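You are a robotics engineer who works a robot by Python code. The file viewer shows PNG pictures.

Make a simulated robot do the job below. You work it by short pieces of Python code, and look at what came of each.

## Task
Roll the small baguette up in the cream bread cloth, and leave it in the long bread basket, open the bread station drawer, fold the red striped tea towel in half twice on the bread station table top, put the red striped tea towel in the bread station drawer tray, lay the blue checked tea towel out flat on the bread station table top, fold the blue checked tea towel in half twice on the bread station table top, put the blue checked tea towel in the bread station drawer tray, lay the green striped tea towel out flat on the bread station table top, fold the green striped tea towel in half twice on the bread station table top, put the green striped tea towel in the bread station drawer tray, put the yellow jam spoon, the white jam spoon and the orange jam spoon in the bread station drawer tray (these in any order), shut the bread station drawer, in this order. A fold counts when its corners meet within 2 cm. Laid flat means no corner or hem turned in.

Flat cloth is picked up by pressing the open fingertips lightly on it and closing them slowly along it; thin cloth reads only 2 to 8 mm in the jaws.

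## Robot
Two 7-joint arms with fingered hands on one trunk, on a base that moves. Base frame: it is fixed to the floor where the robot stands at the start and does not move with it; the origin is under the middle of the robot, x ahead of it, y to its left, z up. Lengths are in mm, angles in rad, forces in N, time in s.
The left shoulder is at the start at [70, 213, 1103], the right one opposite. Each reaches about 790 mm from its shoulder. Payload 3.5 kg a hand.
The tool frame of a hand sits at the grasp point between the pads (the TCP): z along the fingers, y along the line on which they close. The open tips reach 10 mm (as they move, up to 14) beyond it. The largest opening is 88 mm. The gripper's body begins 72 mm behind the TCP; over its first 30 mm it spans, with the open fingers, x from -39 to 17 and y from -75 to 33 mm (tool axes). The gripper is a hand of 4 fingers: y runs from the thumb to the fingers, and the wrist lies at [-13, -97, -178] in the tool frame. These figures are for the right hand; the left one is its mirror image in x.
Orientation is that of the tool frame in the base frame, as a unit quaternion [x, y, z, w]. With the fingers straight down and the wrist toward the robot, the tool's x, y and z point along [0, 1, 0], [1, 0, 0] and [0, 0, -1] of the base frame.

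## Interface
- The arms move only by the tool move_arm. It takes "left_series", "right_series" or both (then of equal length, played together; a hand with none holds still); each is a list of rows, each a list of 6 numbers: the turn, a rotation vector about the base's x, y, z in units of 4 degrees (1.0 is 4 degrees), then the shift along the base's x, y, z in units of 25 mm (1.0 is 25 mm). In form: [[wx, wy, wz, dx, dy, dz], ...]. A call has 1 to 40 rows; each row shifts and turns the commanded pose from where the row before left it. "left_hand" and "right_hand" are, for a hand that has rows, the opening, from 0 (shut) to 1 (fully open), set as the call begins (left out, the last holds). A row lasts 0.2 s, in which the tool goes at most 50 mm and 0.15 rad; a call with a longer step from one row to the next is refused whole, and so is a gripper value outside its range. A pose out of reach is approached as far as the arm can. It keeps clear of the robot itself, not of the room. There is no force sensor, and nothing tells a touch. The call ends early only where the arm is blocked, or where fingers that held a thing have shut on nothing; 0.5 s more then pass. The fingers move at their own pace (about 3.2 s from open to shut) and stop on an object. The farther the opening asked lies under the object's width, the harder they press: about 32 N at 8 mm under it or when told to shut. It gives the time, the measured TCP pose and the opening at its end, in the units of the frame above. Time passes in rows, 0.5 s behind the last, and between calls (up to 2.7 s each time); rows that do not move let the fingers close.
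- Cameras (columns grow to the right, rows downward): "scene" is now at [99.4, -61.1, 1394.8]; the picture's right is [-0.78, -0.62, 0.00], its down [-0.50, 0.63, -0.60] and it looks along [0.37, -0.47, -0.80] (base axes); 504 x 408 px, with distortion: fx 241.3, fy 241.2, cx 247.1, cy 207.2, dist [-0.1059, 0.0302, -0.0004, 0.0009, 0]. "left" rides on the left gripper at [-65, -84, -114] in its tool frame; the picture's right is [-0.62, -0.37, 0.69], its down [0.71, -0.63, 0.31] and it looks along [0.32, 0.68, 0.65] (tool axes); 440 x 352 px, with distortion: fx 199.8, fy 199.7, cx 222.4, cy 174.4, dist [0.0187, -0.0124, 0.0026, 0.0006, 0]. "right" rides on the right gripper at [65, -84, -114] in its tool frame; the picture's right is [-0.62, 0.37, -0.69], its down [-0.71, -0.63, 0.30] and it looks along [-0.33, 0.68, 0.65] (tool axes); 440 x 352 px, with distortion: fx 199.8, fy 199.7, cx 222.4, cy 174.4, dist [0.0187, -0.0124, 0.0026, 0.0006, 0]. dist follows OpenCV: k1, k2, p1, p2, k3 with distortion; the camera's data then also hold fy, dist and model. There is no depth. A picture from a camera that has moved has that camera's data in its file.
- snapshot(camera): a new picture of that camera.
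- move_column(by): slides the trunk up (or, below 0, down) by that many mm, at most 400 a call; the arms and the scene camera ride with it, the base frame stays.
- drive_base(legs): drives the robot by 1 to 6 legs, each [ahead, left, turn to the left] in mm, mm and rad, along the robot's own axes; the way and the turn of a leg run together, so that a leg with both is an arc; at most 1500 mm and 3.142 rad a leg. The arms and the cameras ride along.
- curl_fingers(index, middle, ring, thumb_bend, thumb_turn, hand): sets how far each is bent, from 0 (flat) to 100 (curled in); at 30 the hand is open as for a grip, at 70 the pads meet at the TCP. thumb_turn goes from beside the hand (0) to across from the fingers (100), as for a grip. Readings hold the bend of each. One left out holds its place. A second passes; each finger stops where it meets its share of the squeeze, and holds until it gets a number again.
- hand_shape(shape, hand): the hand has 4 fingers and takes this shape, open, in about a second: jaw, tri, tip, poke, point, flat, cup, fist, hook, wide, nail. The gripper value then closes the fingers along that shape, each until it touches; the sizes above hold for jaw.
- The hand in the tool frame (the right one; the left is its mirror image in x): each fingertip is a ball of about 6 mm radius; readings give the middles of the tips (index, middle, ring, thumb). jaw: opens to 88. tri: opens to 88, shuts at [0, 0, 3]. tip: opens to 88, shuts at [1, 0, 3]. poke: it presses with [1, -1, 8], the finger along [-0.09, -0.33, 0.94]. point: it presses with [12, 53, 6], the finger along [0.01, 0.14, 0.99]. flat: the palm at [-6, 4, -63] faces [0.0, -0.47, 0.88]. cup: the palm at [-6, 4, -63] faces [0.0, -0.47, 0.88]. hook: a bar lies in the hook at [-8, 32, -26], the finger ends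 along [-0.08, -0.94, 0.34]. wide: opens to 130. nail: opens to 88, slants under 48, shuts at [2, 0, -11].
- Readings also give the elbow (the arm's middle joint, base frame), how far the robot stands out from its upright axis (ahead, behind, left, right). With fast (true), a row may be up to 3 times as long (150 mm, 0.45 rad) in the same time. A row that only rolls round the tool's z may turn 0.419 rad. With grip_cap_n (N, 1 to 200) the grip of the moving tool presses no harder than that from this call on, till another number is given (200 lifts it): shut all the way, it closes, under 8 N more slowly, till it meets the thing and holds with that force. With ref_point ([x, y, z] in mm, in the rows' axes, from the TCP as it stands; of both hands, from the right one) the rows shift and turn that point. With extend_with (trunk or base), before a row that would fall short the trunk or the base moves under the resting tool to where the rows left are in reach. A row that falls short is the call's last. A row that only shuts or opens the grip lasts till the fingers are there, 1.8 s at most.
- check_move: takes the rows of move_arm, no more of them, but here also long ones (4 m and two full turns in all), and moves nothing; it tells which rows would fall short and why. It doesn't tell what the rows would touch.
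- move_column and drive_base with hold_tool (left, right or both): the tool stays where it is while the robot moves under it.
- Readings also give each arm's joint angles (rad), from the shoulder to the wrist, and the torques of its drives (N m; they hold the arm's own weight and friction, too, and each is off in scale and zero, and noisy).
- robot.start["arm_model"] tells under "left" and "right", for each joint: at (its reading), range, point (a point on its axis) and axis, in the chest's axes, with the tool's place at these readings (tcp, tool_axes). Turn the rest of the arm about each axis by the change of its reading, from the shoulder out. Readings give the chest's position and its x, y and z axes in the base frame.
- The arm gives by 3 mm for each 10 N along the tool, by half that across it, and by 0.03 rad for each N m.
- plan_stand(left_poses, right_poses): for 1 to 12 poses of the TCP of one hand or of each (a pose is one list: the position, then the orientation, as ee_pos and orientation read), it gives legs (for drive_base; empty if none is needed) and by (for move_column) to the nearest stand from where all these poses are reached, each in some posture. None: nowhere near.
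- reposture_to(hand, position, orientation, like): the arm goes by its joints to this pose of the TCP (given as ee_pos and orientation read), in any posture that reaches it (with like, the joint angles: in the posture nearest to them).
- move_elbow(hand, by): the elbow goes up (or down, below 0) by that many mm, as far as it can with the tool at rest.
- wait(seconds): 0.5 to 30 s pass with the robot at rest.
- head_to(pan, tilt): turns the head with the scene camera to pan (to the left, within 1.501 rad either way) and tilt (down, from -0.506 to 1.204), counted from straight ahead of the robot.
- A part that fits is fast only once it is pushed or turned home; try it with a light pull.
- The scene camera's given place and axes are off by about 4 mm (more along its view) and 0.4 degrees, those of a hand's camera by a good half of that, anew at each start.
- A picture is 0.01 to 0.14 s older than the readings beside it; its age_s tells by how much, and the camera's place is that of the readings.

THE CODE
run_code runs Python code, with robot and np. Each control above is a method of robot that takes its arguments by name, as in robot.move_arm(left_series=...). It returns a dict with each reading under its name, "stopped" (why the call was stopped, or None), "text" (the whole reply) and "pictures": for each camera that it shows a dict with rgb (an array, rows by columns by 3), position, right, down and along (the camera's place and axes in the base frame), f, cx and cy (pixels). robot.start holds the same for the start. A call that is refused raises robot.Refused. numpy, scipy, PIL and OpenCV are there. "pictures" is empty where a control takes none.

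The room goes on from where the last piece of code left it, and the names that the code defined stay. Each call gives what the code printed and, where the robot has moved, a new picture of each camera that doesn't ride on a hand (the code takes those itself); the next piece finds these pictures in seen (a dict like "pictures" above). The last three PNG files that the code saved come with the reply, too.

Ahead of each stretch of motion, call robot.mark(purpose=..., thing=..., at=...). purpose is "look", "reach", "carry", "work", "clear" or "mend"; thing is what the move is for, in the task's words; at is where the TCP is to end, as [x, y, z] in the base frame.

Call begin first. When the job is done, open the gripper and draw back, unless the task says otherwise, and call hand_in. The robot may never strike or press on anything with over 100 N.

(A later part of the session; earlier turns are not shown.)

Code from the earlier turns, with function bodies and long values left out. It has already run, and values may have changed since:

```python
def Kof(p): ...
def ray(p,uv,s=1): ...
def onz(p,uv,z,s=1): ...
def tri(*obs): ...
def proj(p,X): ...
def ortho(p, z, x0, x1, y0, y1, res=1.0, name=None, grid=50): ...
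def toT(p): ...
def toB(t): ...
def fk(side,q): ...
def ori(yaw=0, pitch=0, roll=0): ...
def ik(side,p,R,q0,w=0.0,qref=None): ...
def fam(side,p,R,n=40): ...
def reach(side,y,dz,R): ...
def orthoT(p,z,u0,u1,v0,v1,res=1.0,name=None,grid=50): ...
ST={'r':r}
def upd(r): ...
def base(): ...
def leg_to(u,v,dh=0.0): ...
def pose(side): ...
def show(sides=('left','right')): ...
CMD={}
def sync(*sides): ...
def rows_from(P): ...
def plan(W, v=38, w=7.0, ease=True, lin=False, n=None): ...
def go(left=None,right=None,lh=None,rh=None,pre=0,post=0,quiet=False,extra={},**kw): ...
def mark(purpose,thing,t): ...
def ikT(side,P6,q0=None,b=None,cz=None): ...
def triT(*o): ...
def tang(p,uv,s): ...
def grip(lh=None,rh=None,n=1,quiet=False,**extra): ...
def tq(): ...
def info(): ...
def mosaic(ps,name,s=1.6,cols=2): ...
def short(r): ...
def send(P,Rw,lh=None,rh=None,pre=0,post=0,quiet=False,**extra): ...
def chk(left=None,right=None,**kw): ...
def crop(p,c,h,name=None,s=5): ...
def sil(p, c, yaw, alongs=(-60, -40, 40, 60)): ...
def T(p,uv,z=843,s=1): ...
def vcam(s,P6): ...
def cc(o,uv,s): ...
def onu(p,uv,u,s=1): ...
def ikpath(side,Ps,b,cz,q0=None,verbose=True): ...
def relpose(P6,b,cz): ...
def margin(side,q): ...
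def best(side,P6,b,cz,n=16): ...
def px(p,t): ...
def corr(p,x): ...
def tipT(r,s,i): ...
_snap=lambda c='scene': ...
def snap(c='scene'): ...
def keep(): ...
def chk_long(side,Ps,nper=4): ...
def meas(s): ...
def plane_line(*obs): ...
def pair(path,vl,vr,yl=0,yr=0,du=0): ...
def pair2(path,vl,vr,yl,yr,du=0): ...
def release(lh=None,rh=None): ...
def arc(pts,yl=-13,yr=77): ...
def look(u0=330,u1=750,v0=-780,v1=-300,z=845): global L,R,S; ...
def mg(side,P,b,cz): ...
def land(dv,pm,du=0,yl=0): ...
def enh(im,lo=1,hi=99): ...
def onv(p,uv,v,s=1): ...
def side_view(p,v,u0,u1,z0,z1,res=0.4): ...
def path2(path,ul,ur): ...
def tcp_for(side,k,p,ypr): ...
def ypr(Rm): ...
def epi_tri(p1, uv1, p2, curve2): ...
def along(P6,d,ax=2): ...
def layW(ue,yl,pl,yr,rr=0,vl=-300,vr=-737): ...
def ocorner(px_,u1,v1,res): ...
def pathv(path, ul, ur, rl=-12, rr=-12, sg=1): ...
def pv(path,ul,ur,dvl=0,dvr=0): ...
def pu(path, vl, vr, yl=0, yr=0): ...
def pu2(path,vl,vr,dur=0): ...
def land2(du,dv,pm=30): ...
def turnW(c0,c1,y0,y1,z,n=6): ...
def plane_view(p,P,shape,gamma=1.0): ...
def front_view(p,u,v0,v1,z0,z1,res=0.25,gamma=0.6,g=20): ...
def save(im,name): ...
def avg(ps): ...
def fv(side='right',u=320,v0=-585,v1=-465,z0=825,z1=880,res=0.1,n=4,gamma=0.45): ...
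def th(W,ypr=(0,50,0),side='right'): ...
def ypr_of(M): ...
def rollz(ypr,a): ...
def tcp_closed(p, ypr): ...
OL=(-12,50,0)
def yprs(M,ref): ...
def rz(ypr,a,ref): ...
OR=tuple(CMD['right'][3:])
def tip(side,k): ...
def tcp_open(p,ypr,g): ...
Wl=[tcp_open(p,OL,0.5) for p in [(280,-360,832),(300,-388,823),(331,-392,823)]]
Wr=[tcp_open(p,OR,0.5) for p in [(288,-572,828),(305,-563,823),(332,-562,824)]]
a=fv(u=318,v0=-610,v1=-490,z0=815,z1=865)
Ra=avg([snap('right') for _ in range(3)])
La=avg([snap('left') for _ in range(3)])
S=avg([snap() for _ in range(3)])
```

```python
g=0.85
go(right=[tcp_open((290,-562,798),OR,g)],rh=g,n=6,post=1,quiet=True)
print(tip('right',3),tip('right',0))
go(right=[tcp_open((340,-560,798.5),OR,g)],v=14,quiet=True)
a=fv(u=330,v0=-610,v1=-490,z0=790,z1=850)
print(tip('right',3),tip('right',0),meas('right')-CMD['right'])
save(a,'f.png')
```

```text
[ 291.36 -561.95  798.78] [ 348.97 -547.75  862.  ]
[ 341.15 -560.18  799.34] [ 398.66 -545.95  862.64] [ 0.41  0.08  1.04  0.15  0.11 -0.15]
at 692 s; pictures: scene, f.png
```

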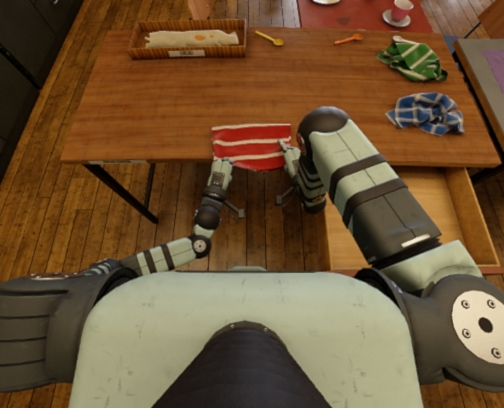

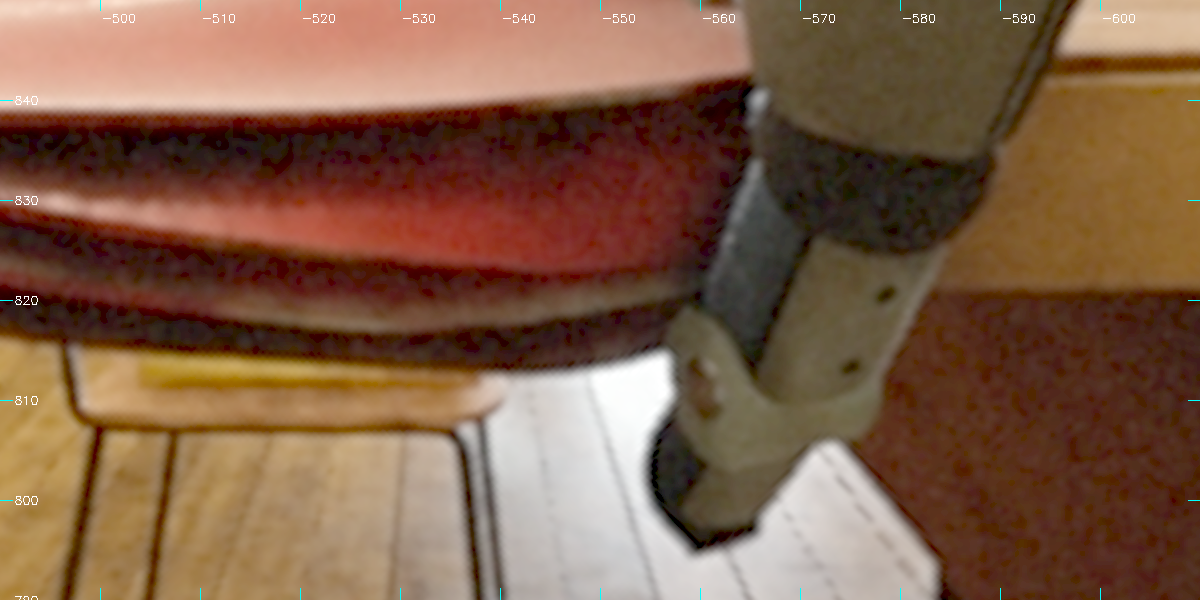

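```python
go(right=[tcp_open((346,-560,807),OR,0.72)],rh=0.72,n=4,quiet=True)
print(tip('right',3),tip('right',0),meas('right')-CMD['right'])
a=fv(u=330,v0=-610,v1=-490,z0=795,z1=850)
go(right=[tcp_open(p,OR,0.72) for p in [(337,-560,812),(329,-560,821)]],v=8,quiet=True)
print(tip('right',3),tip('right',0),meas('right')-CMD['right'])
save(np.vstack([a,fv(u=322,v0=-610,v1=-490,z0=805,z1=860)]),'f.png')
```

```text
[ 345.67 -559.47  805.38] [ 396.25 -547.39  861.22] [ 0.27  0.34  0.1   0.11  0.03 -0.04]
[ 328.81 -559.37  819.78] [ 379.38 -547.29  875.62] [ 0.4   0.43  0.5   0.11  0.03 -0.04]
at 695 s; pictures: scene, f.png
```

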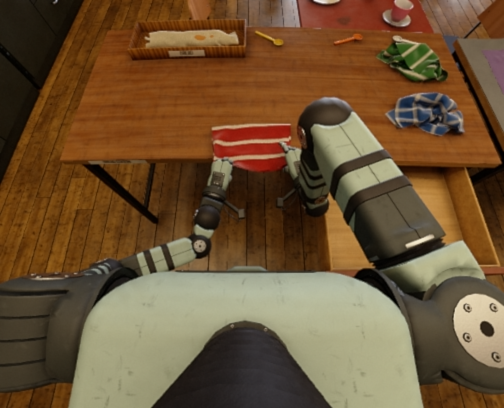

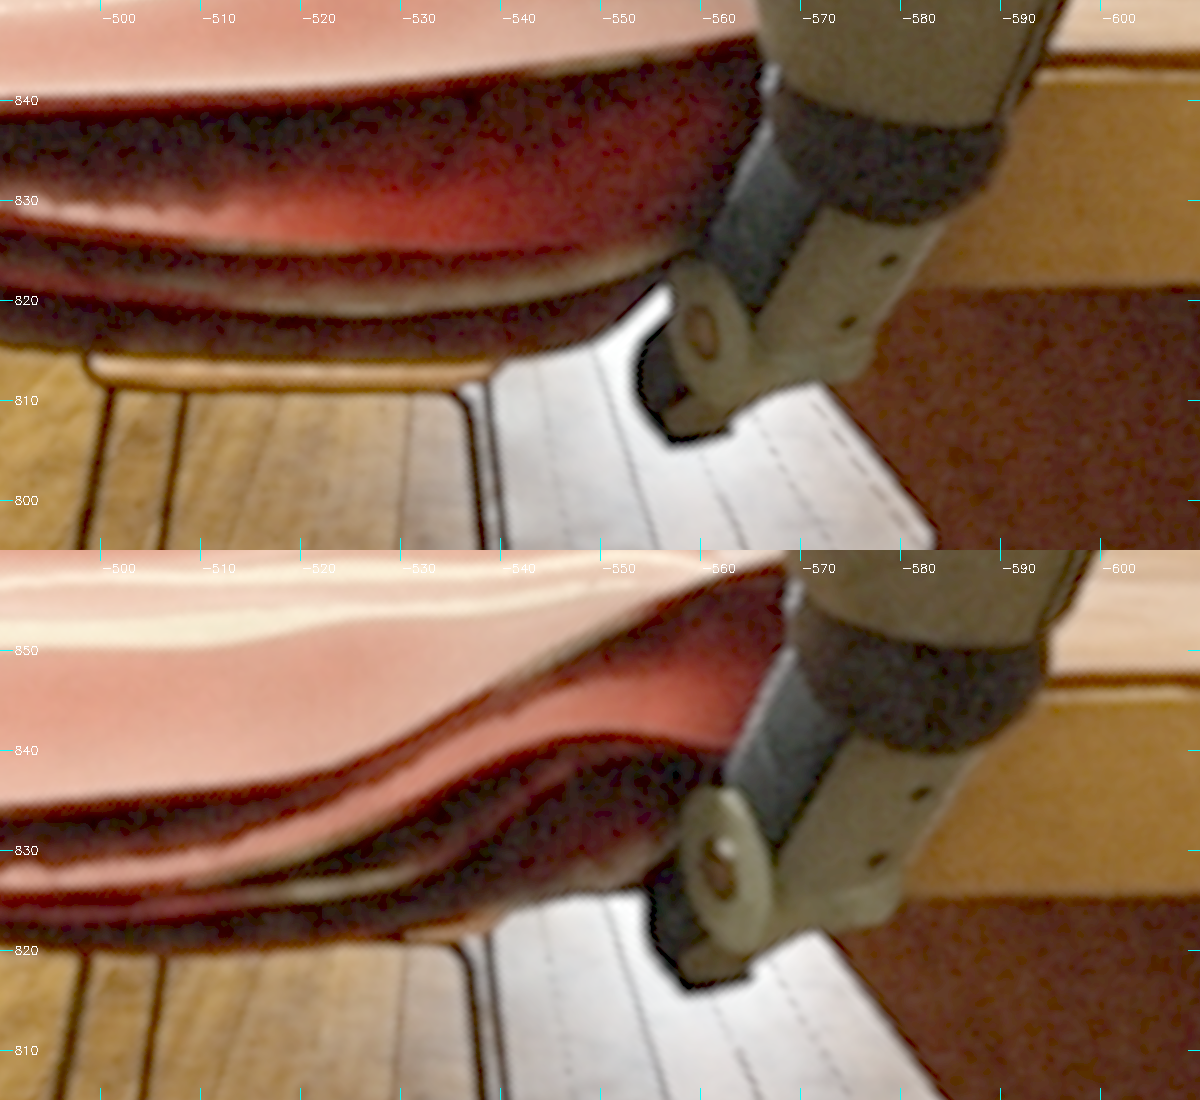

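```python
go(right=[tcp_open(p,OR,0.6) for p in [(325,-560,831),(323,-560,843)]],rh=0.6,v=6,quiet=True)
print(tip('right',3),tip('right',0),meas('right')-CMD['right'])
save(np.vstack([fv(u=318,v0=-610,v1=-490,z0=820,z1=875),fv('left',u=318,v0=-590,v1=-470,z0=820,z1=875)]),'f.png')
S=avg([snap() for _ in range(3)]); orthoT(S,850,260,540,-640,-280,0.4,'o1.png',20);
```

```text
[ 323.82 -559.86  841.67] [ 367.48 -549.89  888.92] [ 0.97 -0.29  0.14  0.11  0.03 -0.04]
at 697 s; pictures: scene, f.png, o1.png
```

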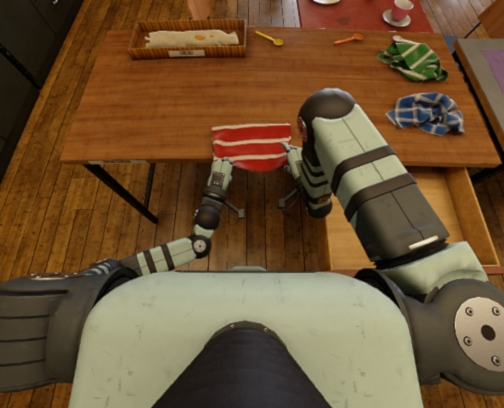

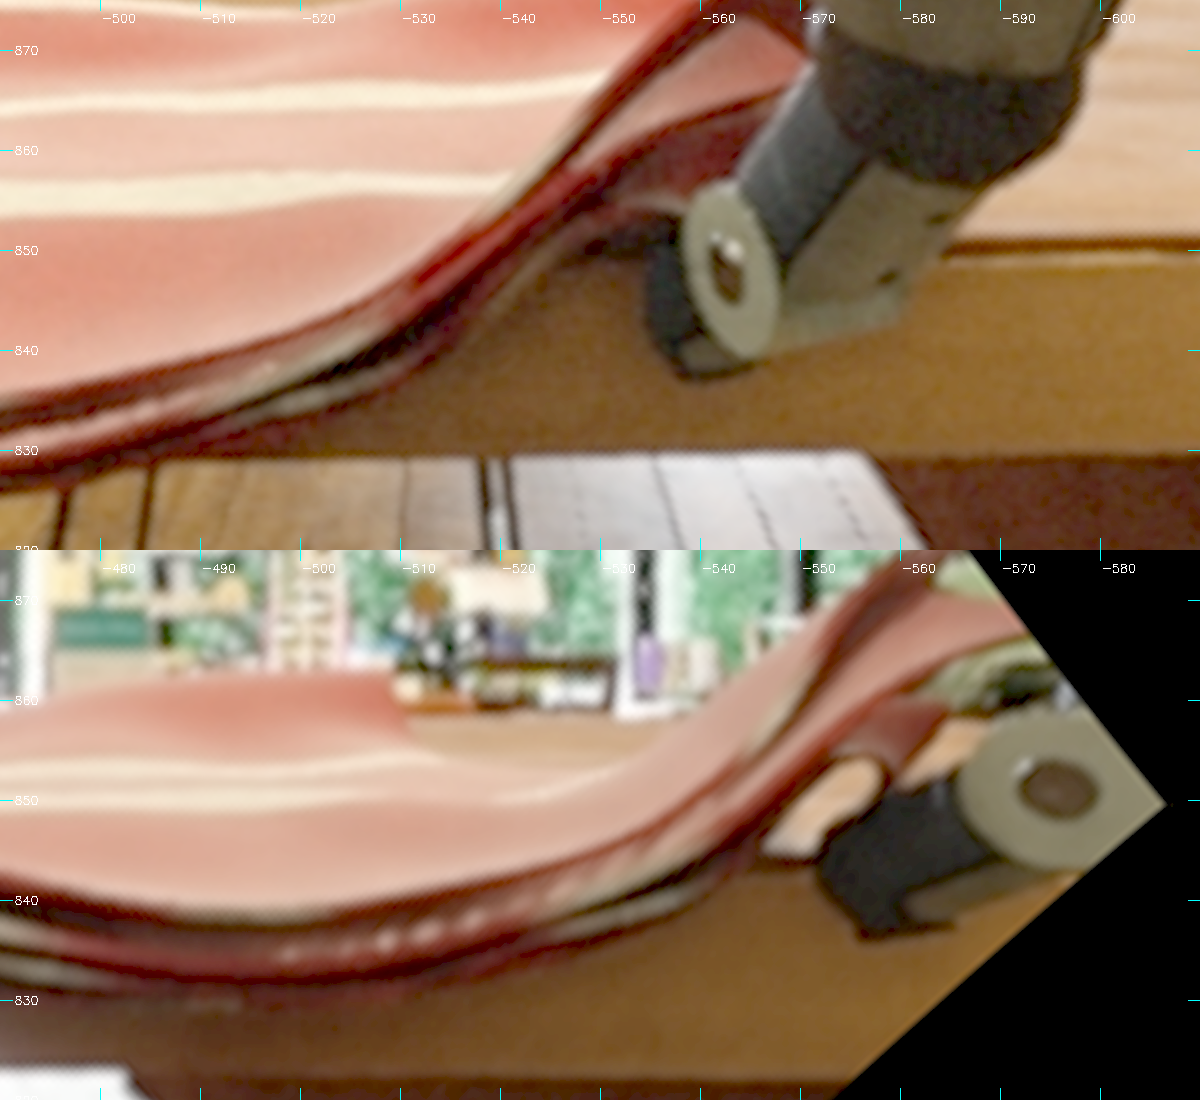

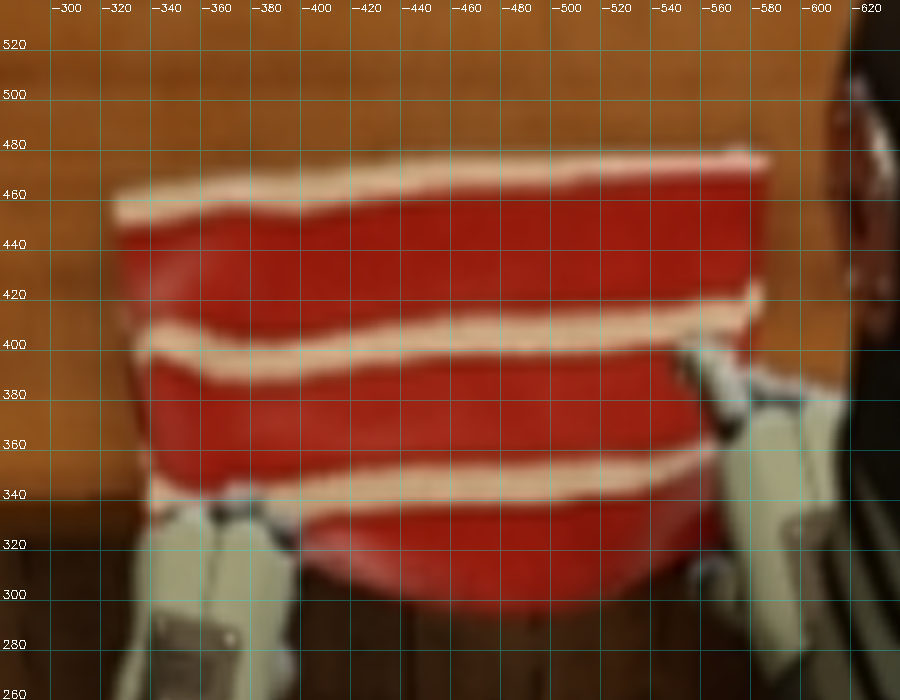

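```python
go(right=[tcp_closed((327,-560,845),OR)],rh=0.0,n=10,post=3,extra=dict(grip_cap_n=9),quiet=True)
grip(rh=0.0,grip_cap_n=9)
a=np.vstack([fv(u=320,v0=-610,v1=-490,z0=825,z1=875),fv('left',u=320,v0=-590,v1=-470,z0=825,z1=875)])
save(a,'f.png')
S=avg([snap() for _ in range(3)]); orthoT(S,850,260,540,-640,-280,0.4,'o1.png',20);
print(CMD)
```

```text
t 700.4 stopped None base [-169.14 -448.41    0.01] chest z 1222.2
  right [ 328.2 -559.6  852. ] ypr [13.5 46.7  5.4] gap 0.0 bend [67.0, 100.0, 100.0, 70.0, 100.0] elbow [ 182. -572. 1189.] q [ 1.55 -0.3  -0.15  1.84  0.08  1.75  0.28]
   tips [[1.2, 4.5, 4.3], [-6.7, -2.2, -49.5], [-21.0, -4.5, -53.4], [-0.2, -9.1, 2.7]] err [-0.1  0.5  0.6  0.1  0.  -0. ]
{'left': array([ 320.84, -392.18,  852.46,  -12.  ,   50.  ,    0.  ]), 'right': array([ 328.29, -560.04,  851.39,   13.38,   46.63,    5.48])}
at 700 s; pictures: scene, f.png, o1.png
```

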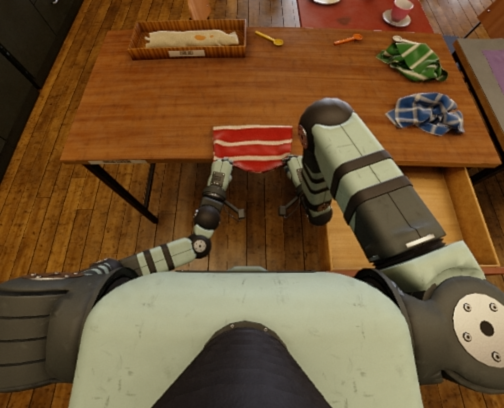

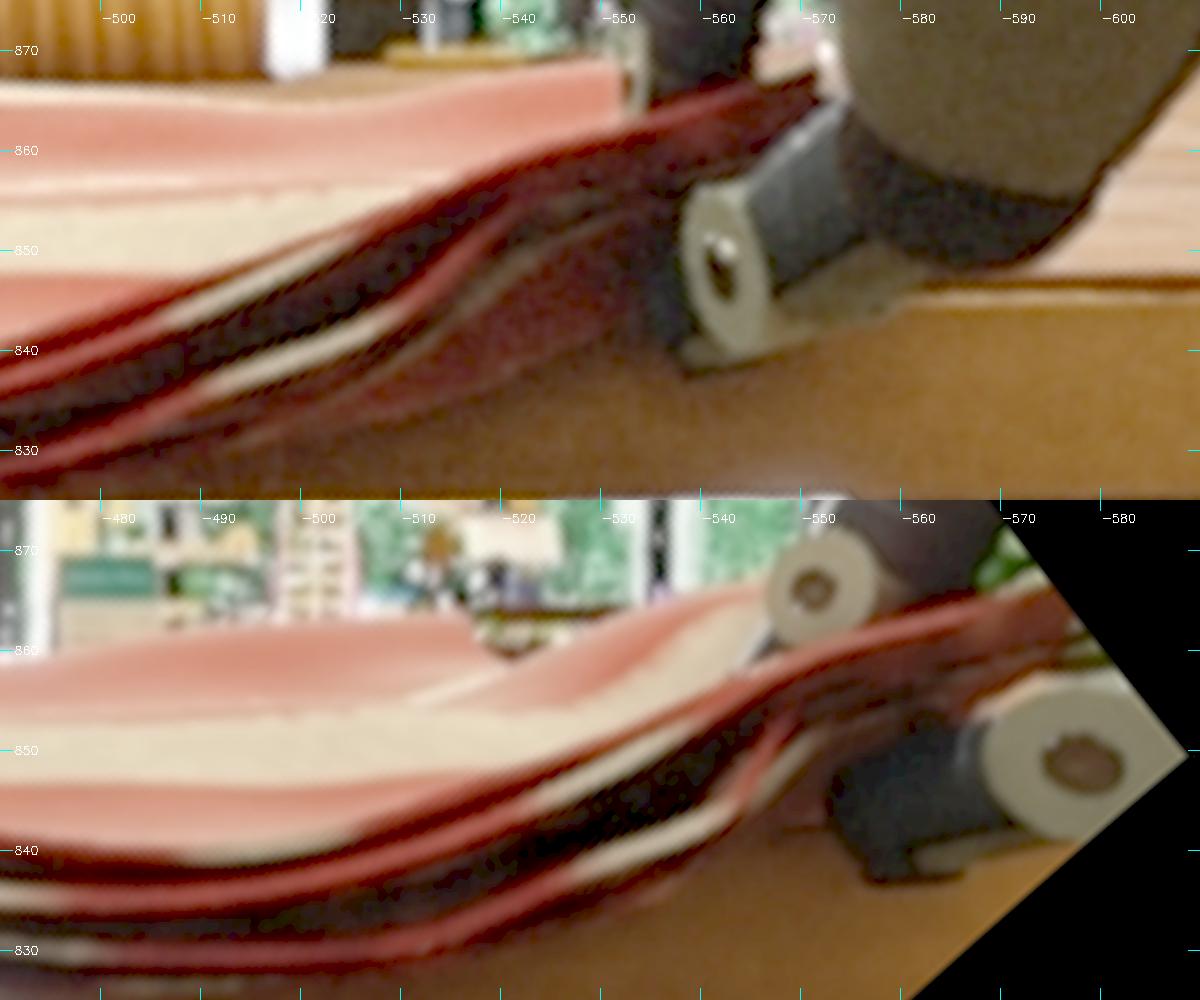

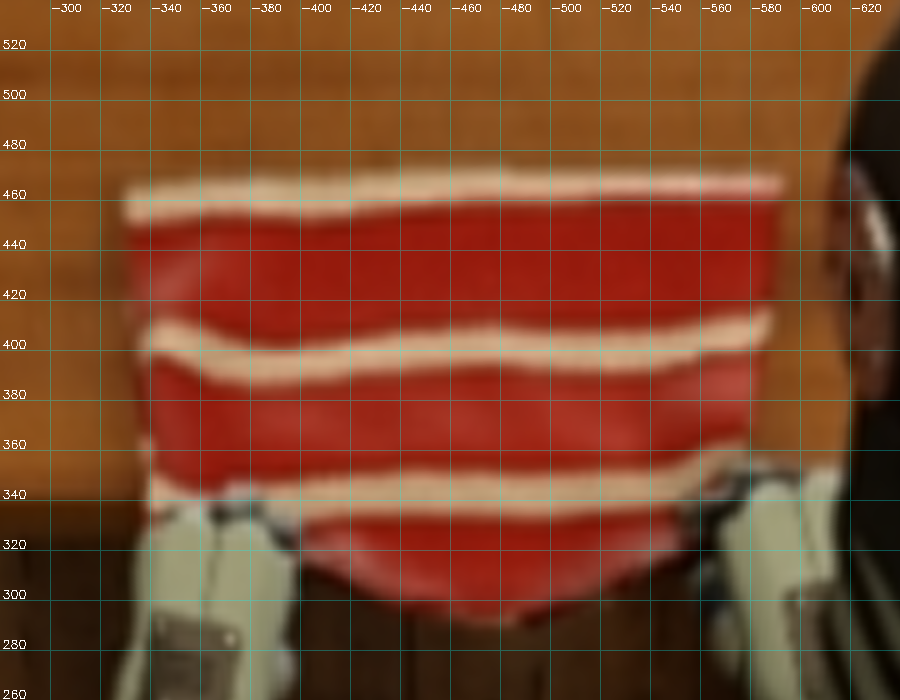

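```python
mark('carry','red striped tea towel',[430,-563,1040])
Wl=[[350,-391,905,-12,42,0],[405,-390,985,-12,28,0],[425,-390,1040,-12,18,0]]
Wr=[[354,-562,905,13,40,4],[407,-563,985,12,27,2],[425,-563,1040,12,18,0]]
if chk(left=Wl,right=Wr,v=22):
    go(left=Wl,right=Wr,v=22)
look(280,560,-650,-280,850)
for bu in (-240,-200):
  for cz in (1222,1150,1100,1050):
    out=[]
    for P in ([300,0,900,0,10,0],[190,0,735,0,15,0],[190,0,730,0,25,0]):
        l=list(P); l[1]=-808; l[3]=-12; r=list(P); r[1]=-981; r[3]=12
        out+= [round(mg('left',l,[bu,-880,0],cz),2),round(mg('right',r,[bu,-880,0],cz),2)]
    print(bu,cz,out)
```

```text
11 rows: right hand would fall short: row 4, 5, 6, 7, 8, 9, 10, 11 (row 4: the arm would meet the robot's body; short by 7.0 mm and 0.017 rad; another posture of the arm reaches the last pose; with extend_with the robot looks for a place from which the rows are in reach)
-240 1222 [0.68, 0.66, 0.79, 0.77, 0.48, 0.48]
-240 1150 [0.49, 0.55, 0.52, 0.49, 0.34, 0.37]
-240 1100 [0.53, 0.48, 0.36, 0.33, 0.38, 0.34]
-240 1050 [0.52, 0.49, 0.26, 0.21, 0.23, 0.23]
-200 1222 [0.54, 0.48, 0.51, 0.6, 0.26, 0.43]
-200 1150 [0.42, 0.37, 0.44, 0.4, 0.24, 0.24]
-200 1100 [0.37, 0.24, 0.27, 0.25, 0.29, 0.29]
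-200 1050 [0.37, 0.04, 0.13, 0.1, 0.16, 0.12]
at 700 s; pictures: scene, m.png, o1.png
```

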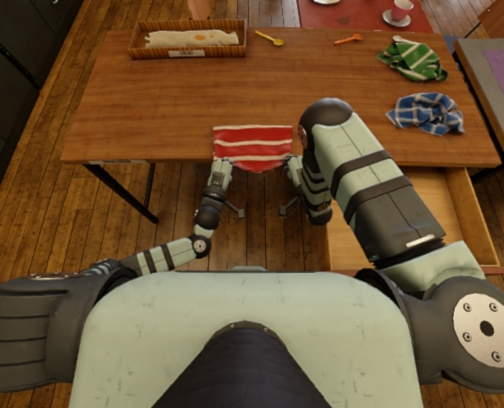

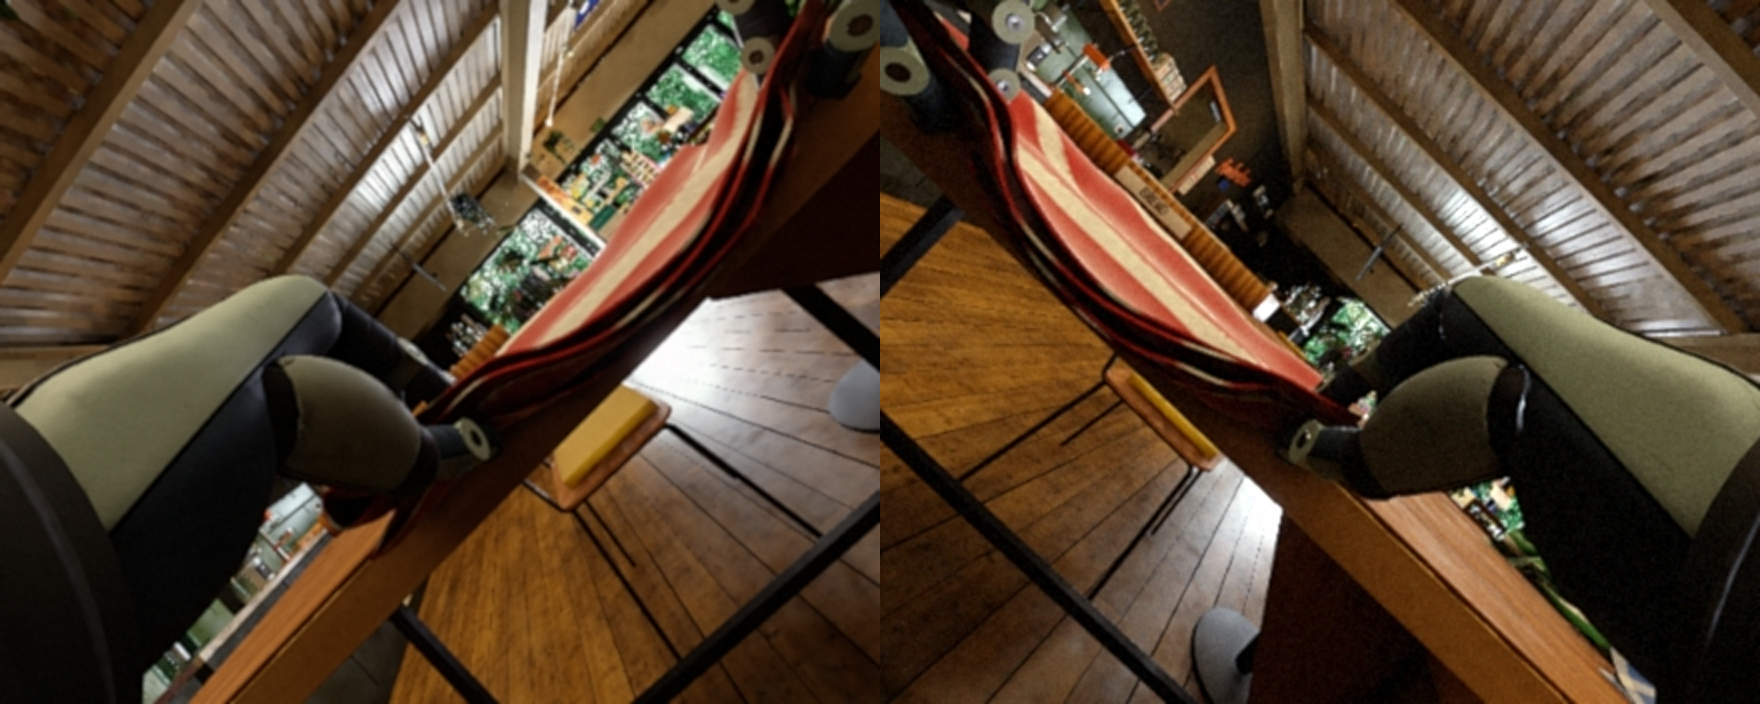

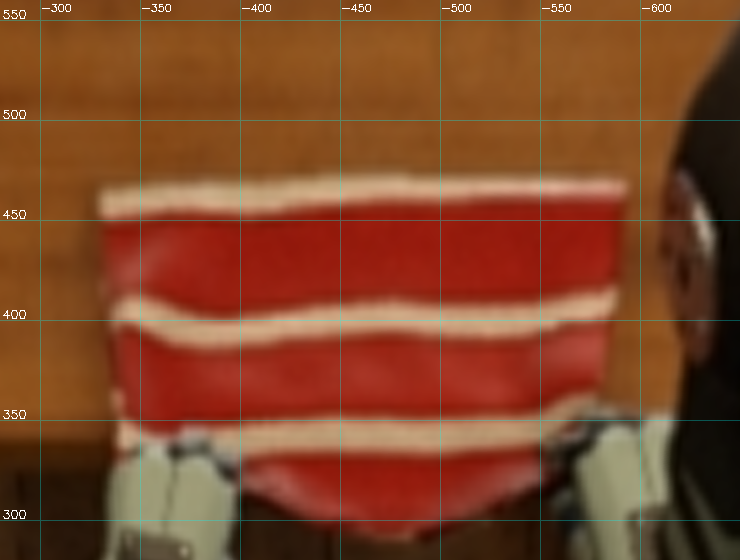

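```python
for yr,rr in ((0,0),(-5,0),(-8,5)):
    Wl=[[350,-391,905,-14,42,0],[405,-390,985,-18,28,0],[425,-390,1040,-18,18,0]]
    Wr=[[354,-562,905,yr+3,40,rr],[407,-563,985,yr,27,rr],[425,-563,1040,yr,18,rr]]
    print(yr,rr,end=' '); ok=chk(left=Wl,right=Wr,v=22)
    if ok: break
```

```text
0 0 11 rows: every row is in reach
at 700 s; pictures: scene
```

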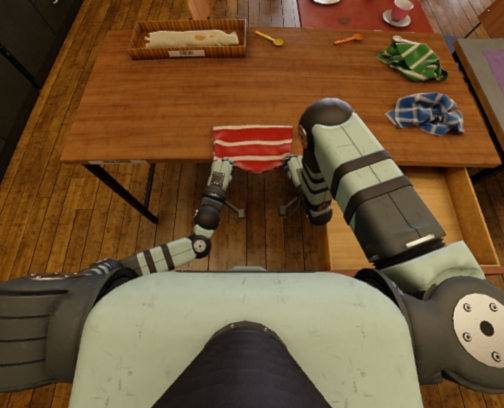

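```python
go(left=Wl,right=Wr,v=22)
print(ST['r']['left_fingertips'],ST['r']['right_fingertips'])
La=avg([snap('left') for _ in range(3)]); Ra=avg([snap('right') for _ in range(3)])
mosaic([La,Ra],'m.png',2);
save(np.vstack([front_view(La,428,-620,-300,860,1080,res=0.4,gamma=0.6,g=20),front_view(Ra,428,-620,-300,860,1080,res=0.4,gamma=0.6,g=20)]),'f.png')
```

```text
t 703.0 stopped None base [-169.14 -448.41    0.01] chest z 1223.4
  left [ 426.7 -390.9 1038.6] ypr [-17.8  18.2   0. ] gap 0.0 bend [67.0, 100.0, 100.0, 70.0, 100.0] elbow [ 143. -137. 1087.] q [ 0.98  0.38  2.47  1.74  1.18  1.01 -1.44]
  right [ 425.4 -563.  1041. ] ypr [ 0.  18.4  0.2] gap 0.0 bend [67.0, 100.0, 100.0, 70.0, 100.0] elbow [ 156. -789. 1296.] q [ 1.88  0.56  1.22  1.86  1.01  0.72 -0.37]
   err left [ 1.7 -0.9 -1.4  0.2  0.2  0. ]
   err right [0.4 0.  1.  0.  0.4 0.2]
[[-0.9, 4.2, 3.6], [7.3, -1.9, -48.9], [21.0, -3.2, -55.1], [0.7, -8.8, 3.5]] [[0.1, 3.9, 3.5], [-6.7, -2.2, -49.5], [-21.1, -4.3, -54.8], [0.3, -9.7, 2.3]]
at 706 s; pictures: scene, m.png, f.png
```

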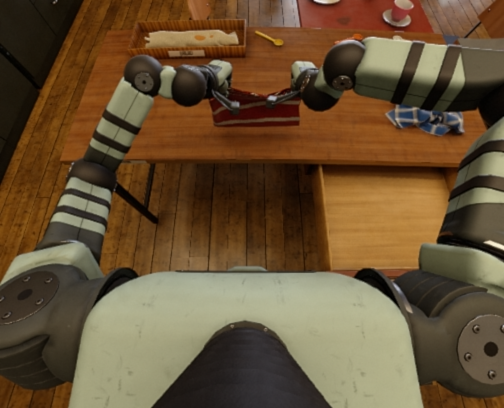

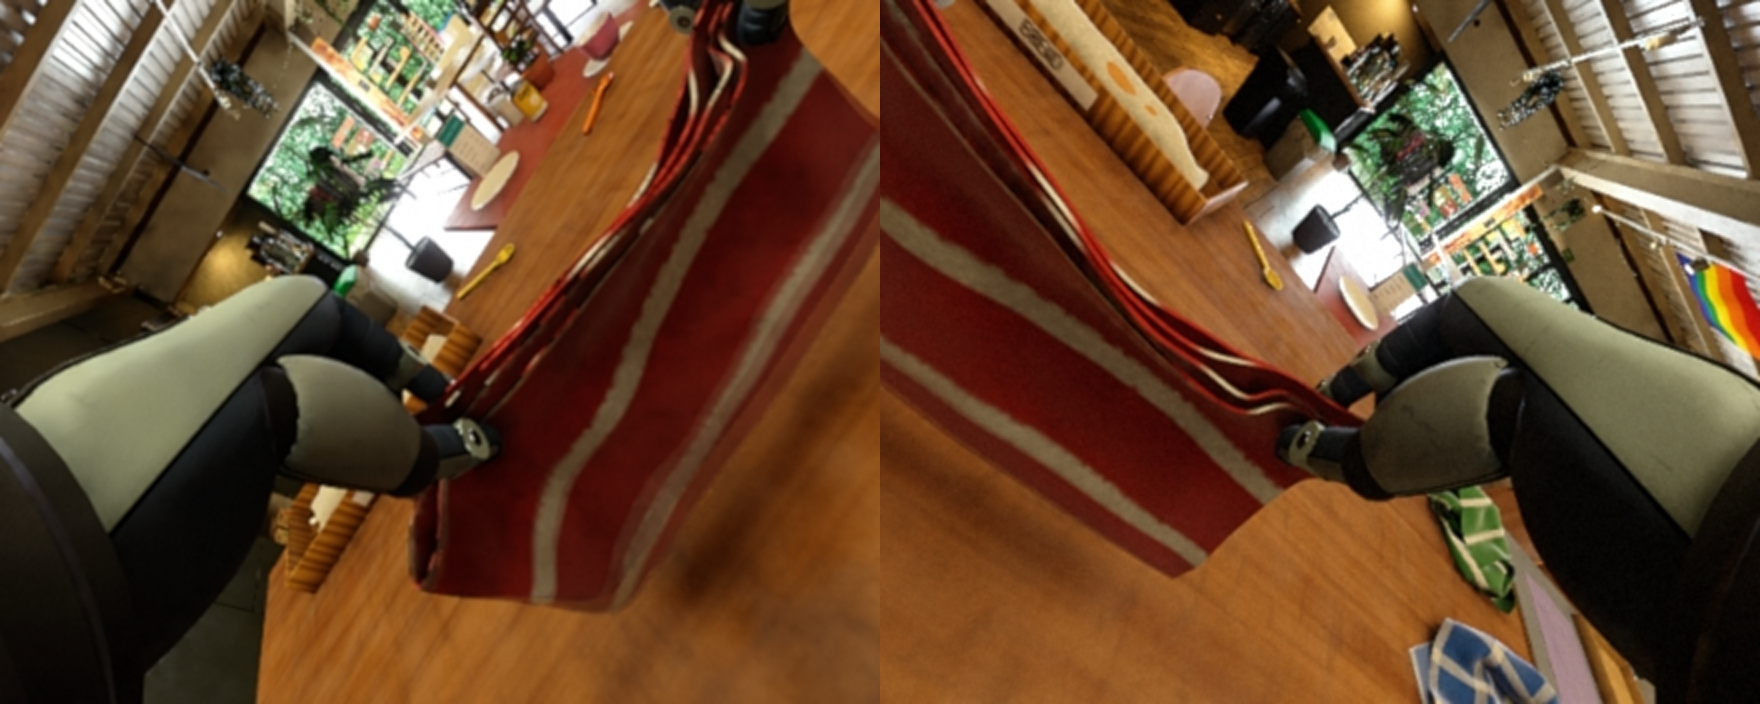

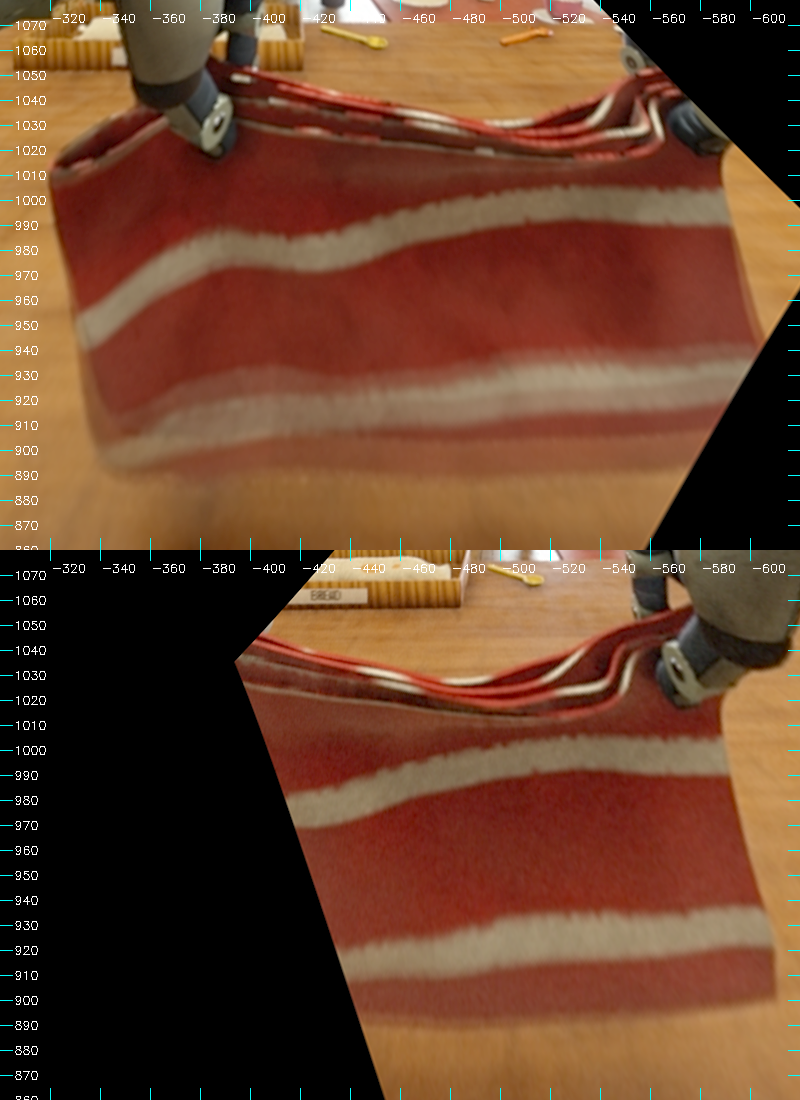

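```python
mark('carry','red striped tea towel',[295,-985,900])
upd(robot.drive_base(legs=[leg_to(-255,-868)])); sync(); show()
l=CMD['left'].copy(); r=CMD['right'].copy()
sep=l[1]-r[1]; print(sep)
Wl=[[305,l[1]+2,985,-14,14,0],[292,l[1]+3,900,-12,10,0]]
Wr=[[305,r[1]-2,985,4,14,0],[292,r[1]-4,900,6,10,0]]
if chk(left=Wl,right=Wr,v=22):
    go(left=Wl,right=Wr,v=22,post=3)
La=snap('left'); Ra=snap('right')
mosaic([La,Ra],'m.png',2);
S=avg([snap() for _ in range(2)]); orthoT(S,707,-50,500,-1280,-640,0.7,'o1.png',50);
```

```text
t 708.9 stopped None base [-255.74 -859.05    0.01] chest z 1223.2
  left [ 339.4 -807.6 1038.5] ypr [-18.2  18.2   0.2] gap 0.0 bend [68.0, 100.0, 100.0, 70.0, 100.0] elbow [  57. -552. 1087.] q [ 0.98  0.38  2.47  1.74  1.18  1.01 -1.44]
  right [ 337.6 -980.8 1040.5] ypr [-0.3 18.5  0.2] gap 0.0 bend [67.0, 100.0, 100.0, 70.0, 100.0] elbow [   67. -1204.  1295.] q [ 1.88  0.56  1.22  1.86  1.01  0.73 -0.37]
173.19746683845096
8 rows: every row is in reach
t 711.5 stopped None base [-255.82 -859.16    0.01] chest z 1223.5
  left [ 290.9 -804.9  900.1] ypr [-12.1  10.   -0.2] gap 0.0 bend [68.0, 100.0, 100.0, 70.0, 100.0] elbow [  36. -519. 1077.] q [ 0.95  0.53  1.98  1.76  0.8   1.02 -1.31]
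  right [ 290.7 -982.2  899.3] ypr [ 6.2 10.   0.1] gap 0.0 bend [68.0, 100.0, 100.0, 70.0, 100.0] elbow [   70. -1217.  1230.] q [ 1.65  0.6   1.03  1.86  0.61  0.78 -0.66]
   err left [-1.1 -0.3  0.1 -0.1 -0.  -0.2]
   err right [-1.3  2.6 -0.7  0.2 -0.   0.1]
at 712 s; pictures: scene, m.png, o1.png
```

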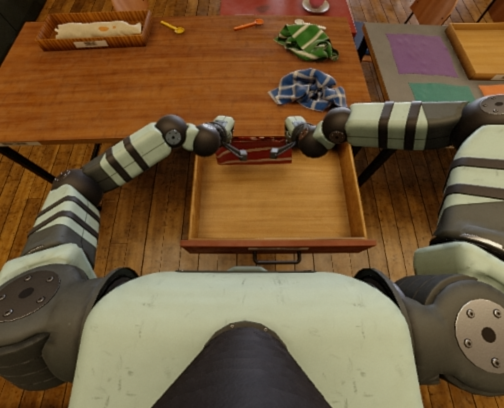

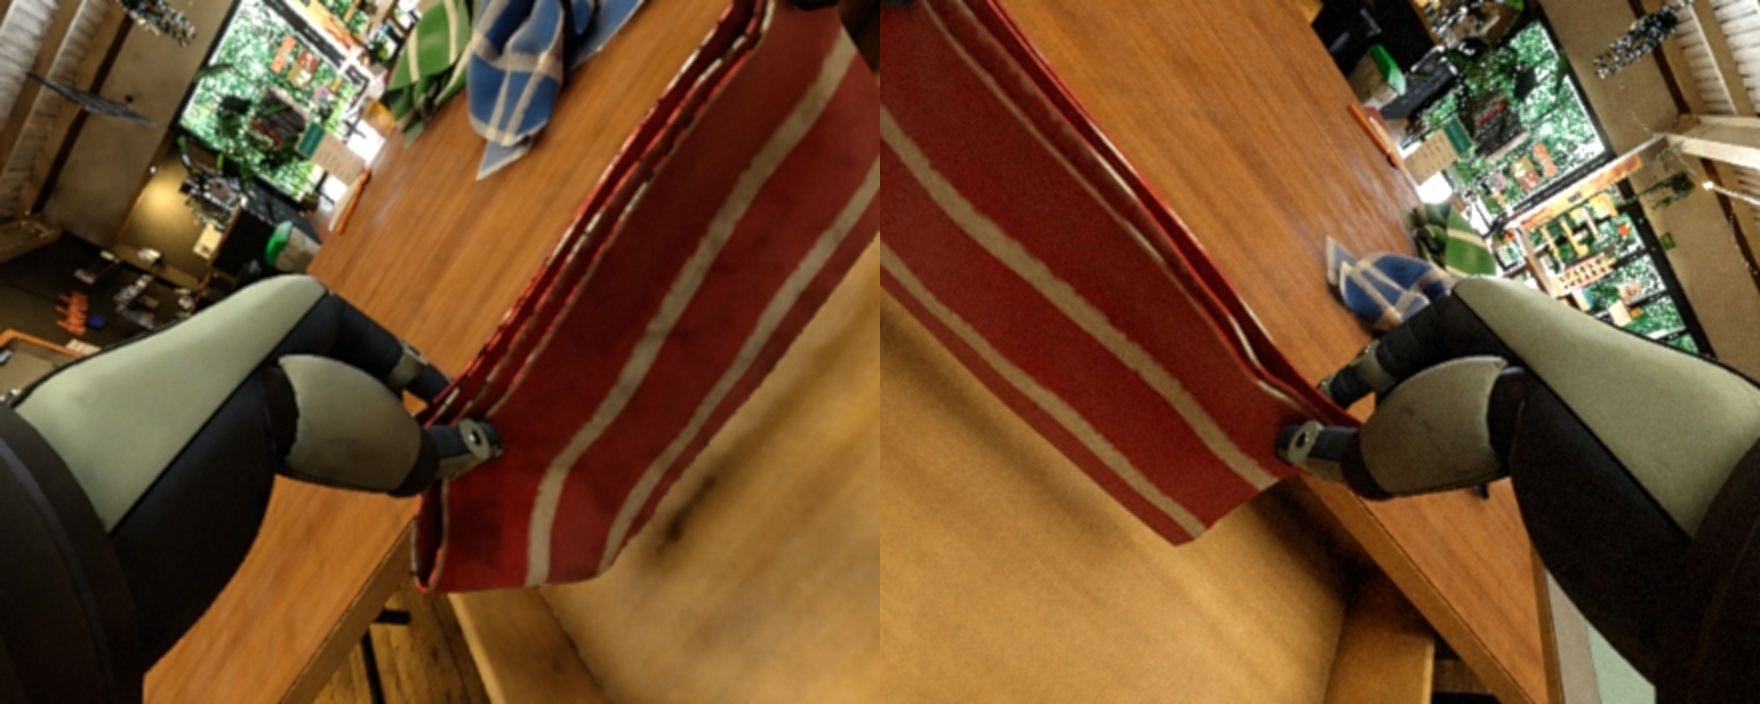

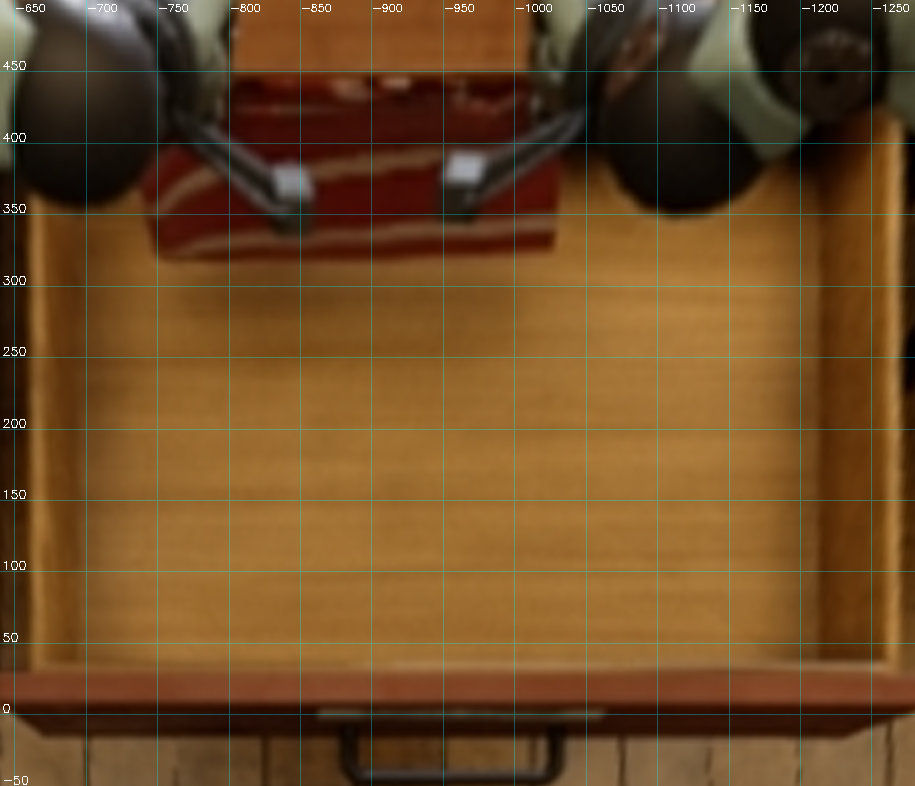

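```python
print(T(Ra,(232,302),707), T(La,(272,298),707), T(La,(300,338),707))
orthoT(Ra,707,200,520,-1280,-860,0.5,'o2.png',50);
print(toT(La['position']),toT(Ra['position']))
```

```text
[  383.6 -1219.8   707. ] [ 328.  -691.5  707. ] [ 270.8 -695.2  707. ]
[ 176.85 -846.49  998.3 ] [ 182.43 -928.96  996.9 ]
at 712 s; pictures: o2.png
```

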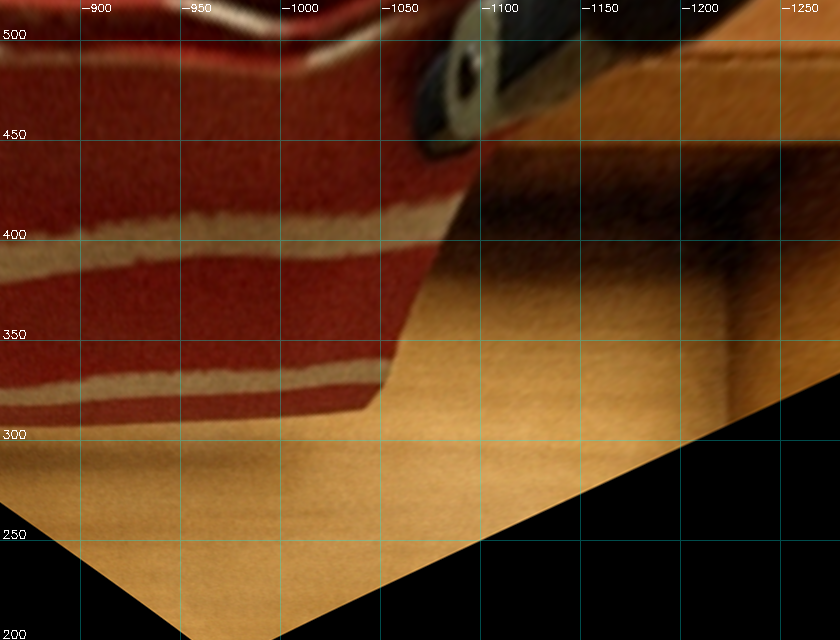

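```python
vl,vr=CMD['left'][1]-1,CMD['right'][1]+2.5
def pd(path,vl,vr,yl=-12,yr=8):
    return dict(left=[[u,vl,z,yl,p,0] for u,z,p in path],right=[[u,vr,z,yr,p,0] for u,z,p in path])
mark('carry','red striped tea towel',[186,vr,730])
W1=pd([(312,875,10),(310,858,10),(296,838,11),(266,805,12)],vl,vr)
W2=pd([(222,760,14),(190,733,15)],vl,vr)
print(chk(left=W1['left']+W2['left'],right=W1['right']+W2['right'],v=18))
go(**W1,v=14)
La=snap('left'); Ra=snap('right')
mosaic([La,Ra],'m.png',2);
orthoT(Ra,710,150,420,-1100,-820,0.4,'o2.png',20);
```

```text
14 rows: every row is in reach
True
t 714.3 stopped None base [-255.82 -859.16    0.01] chest z 1224.0
  left [ 265.  -805.7  805. ] ypr [-12.1  11.6  -0.1] gap 0.0 bend [68.0, 100.0, 100.0, 70.0, 100.0] elbow [  20. -513. 1061.] q [ 0.91  0.56  1.58  1.68  0.12  0.96 -1.61]
  right [ 265.4 -981.   805.6] ypr [ 8.  11.8 -0.1] gap 0.0 bend [68.0, 100.0, 100.0, 70.0, 100.0] elbow [   71. -1207.  1173.] q [ 1.45  0.55  0.84  1.76  0.11  0.89 -0.95]
   err left [-1.  -0.1  0.  -0.1 -0.4 -0.1]
   err right [-0.6  1.4  0.6  0.  -0.2 -0.1]
at 715 s; pictures: scene, m.png, o2.png
```

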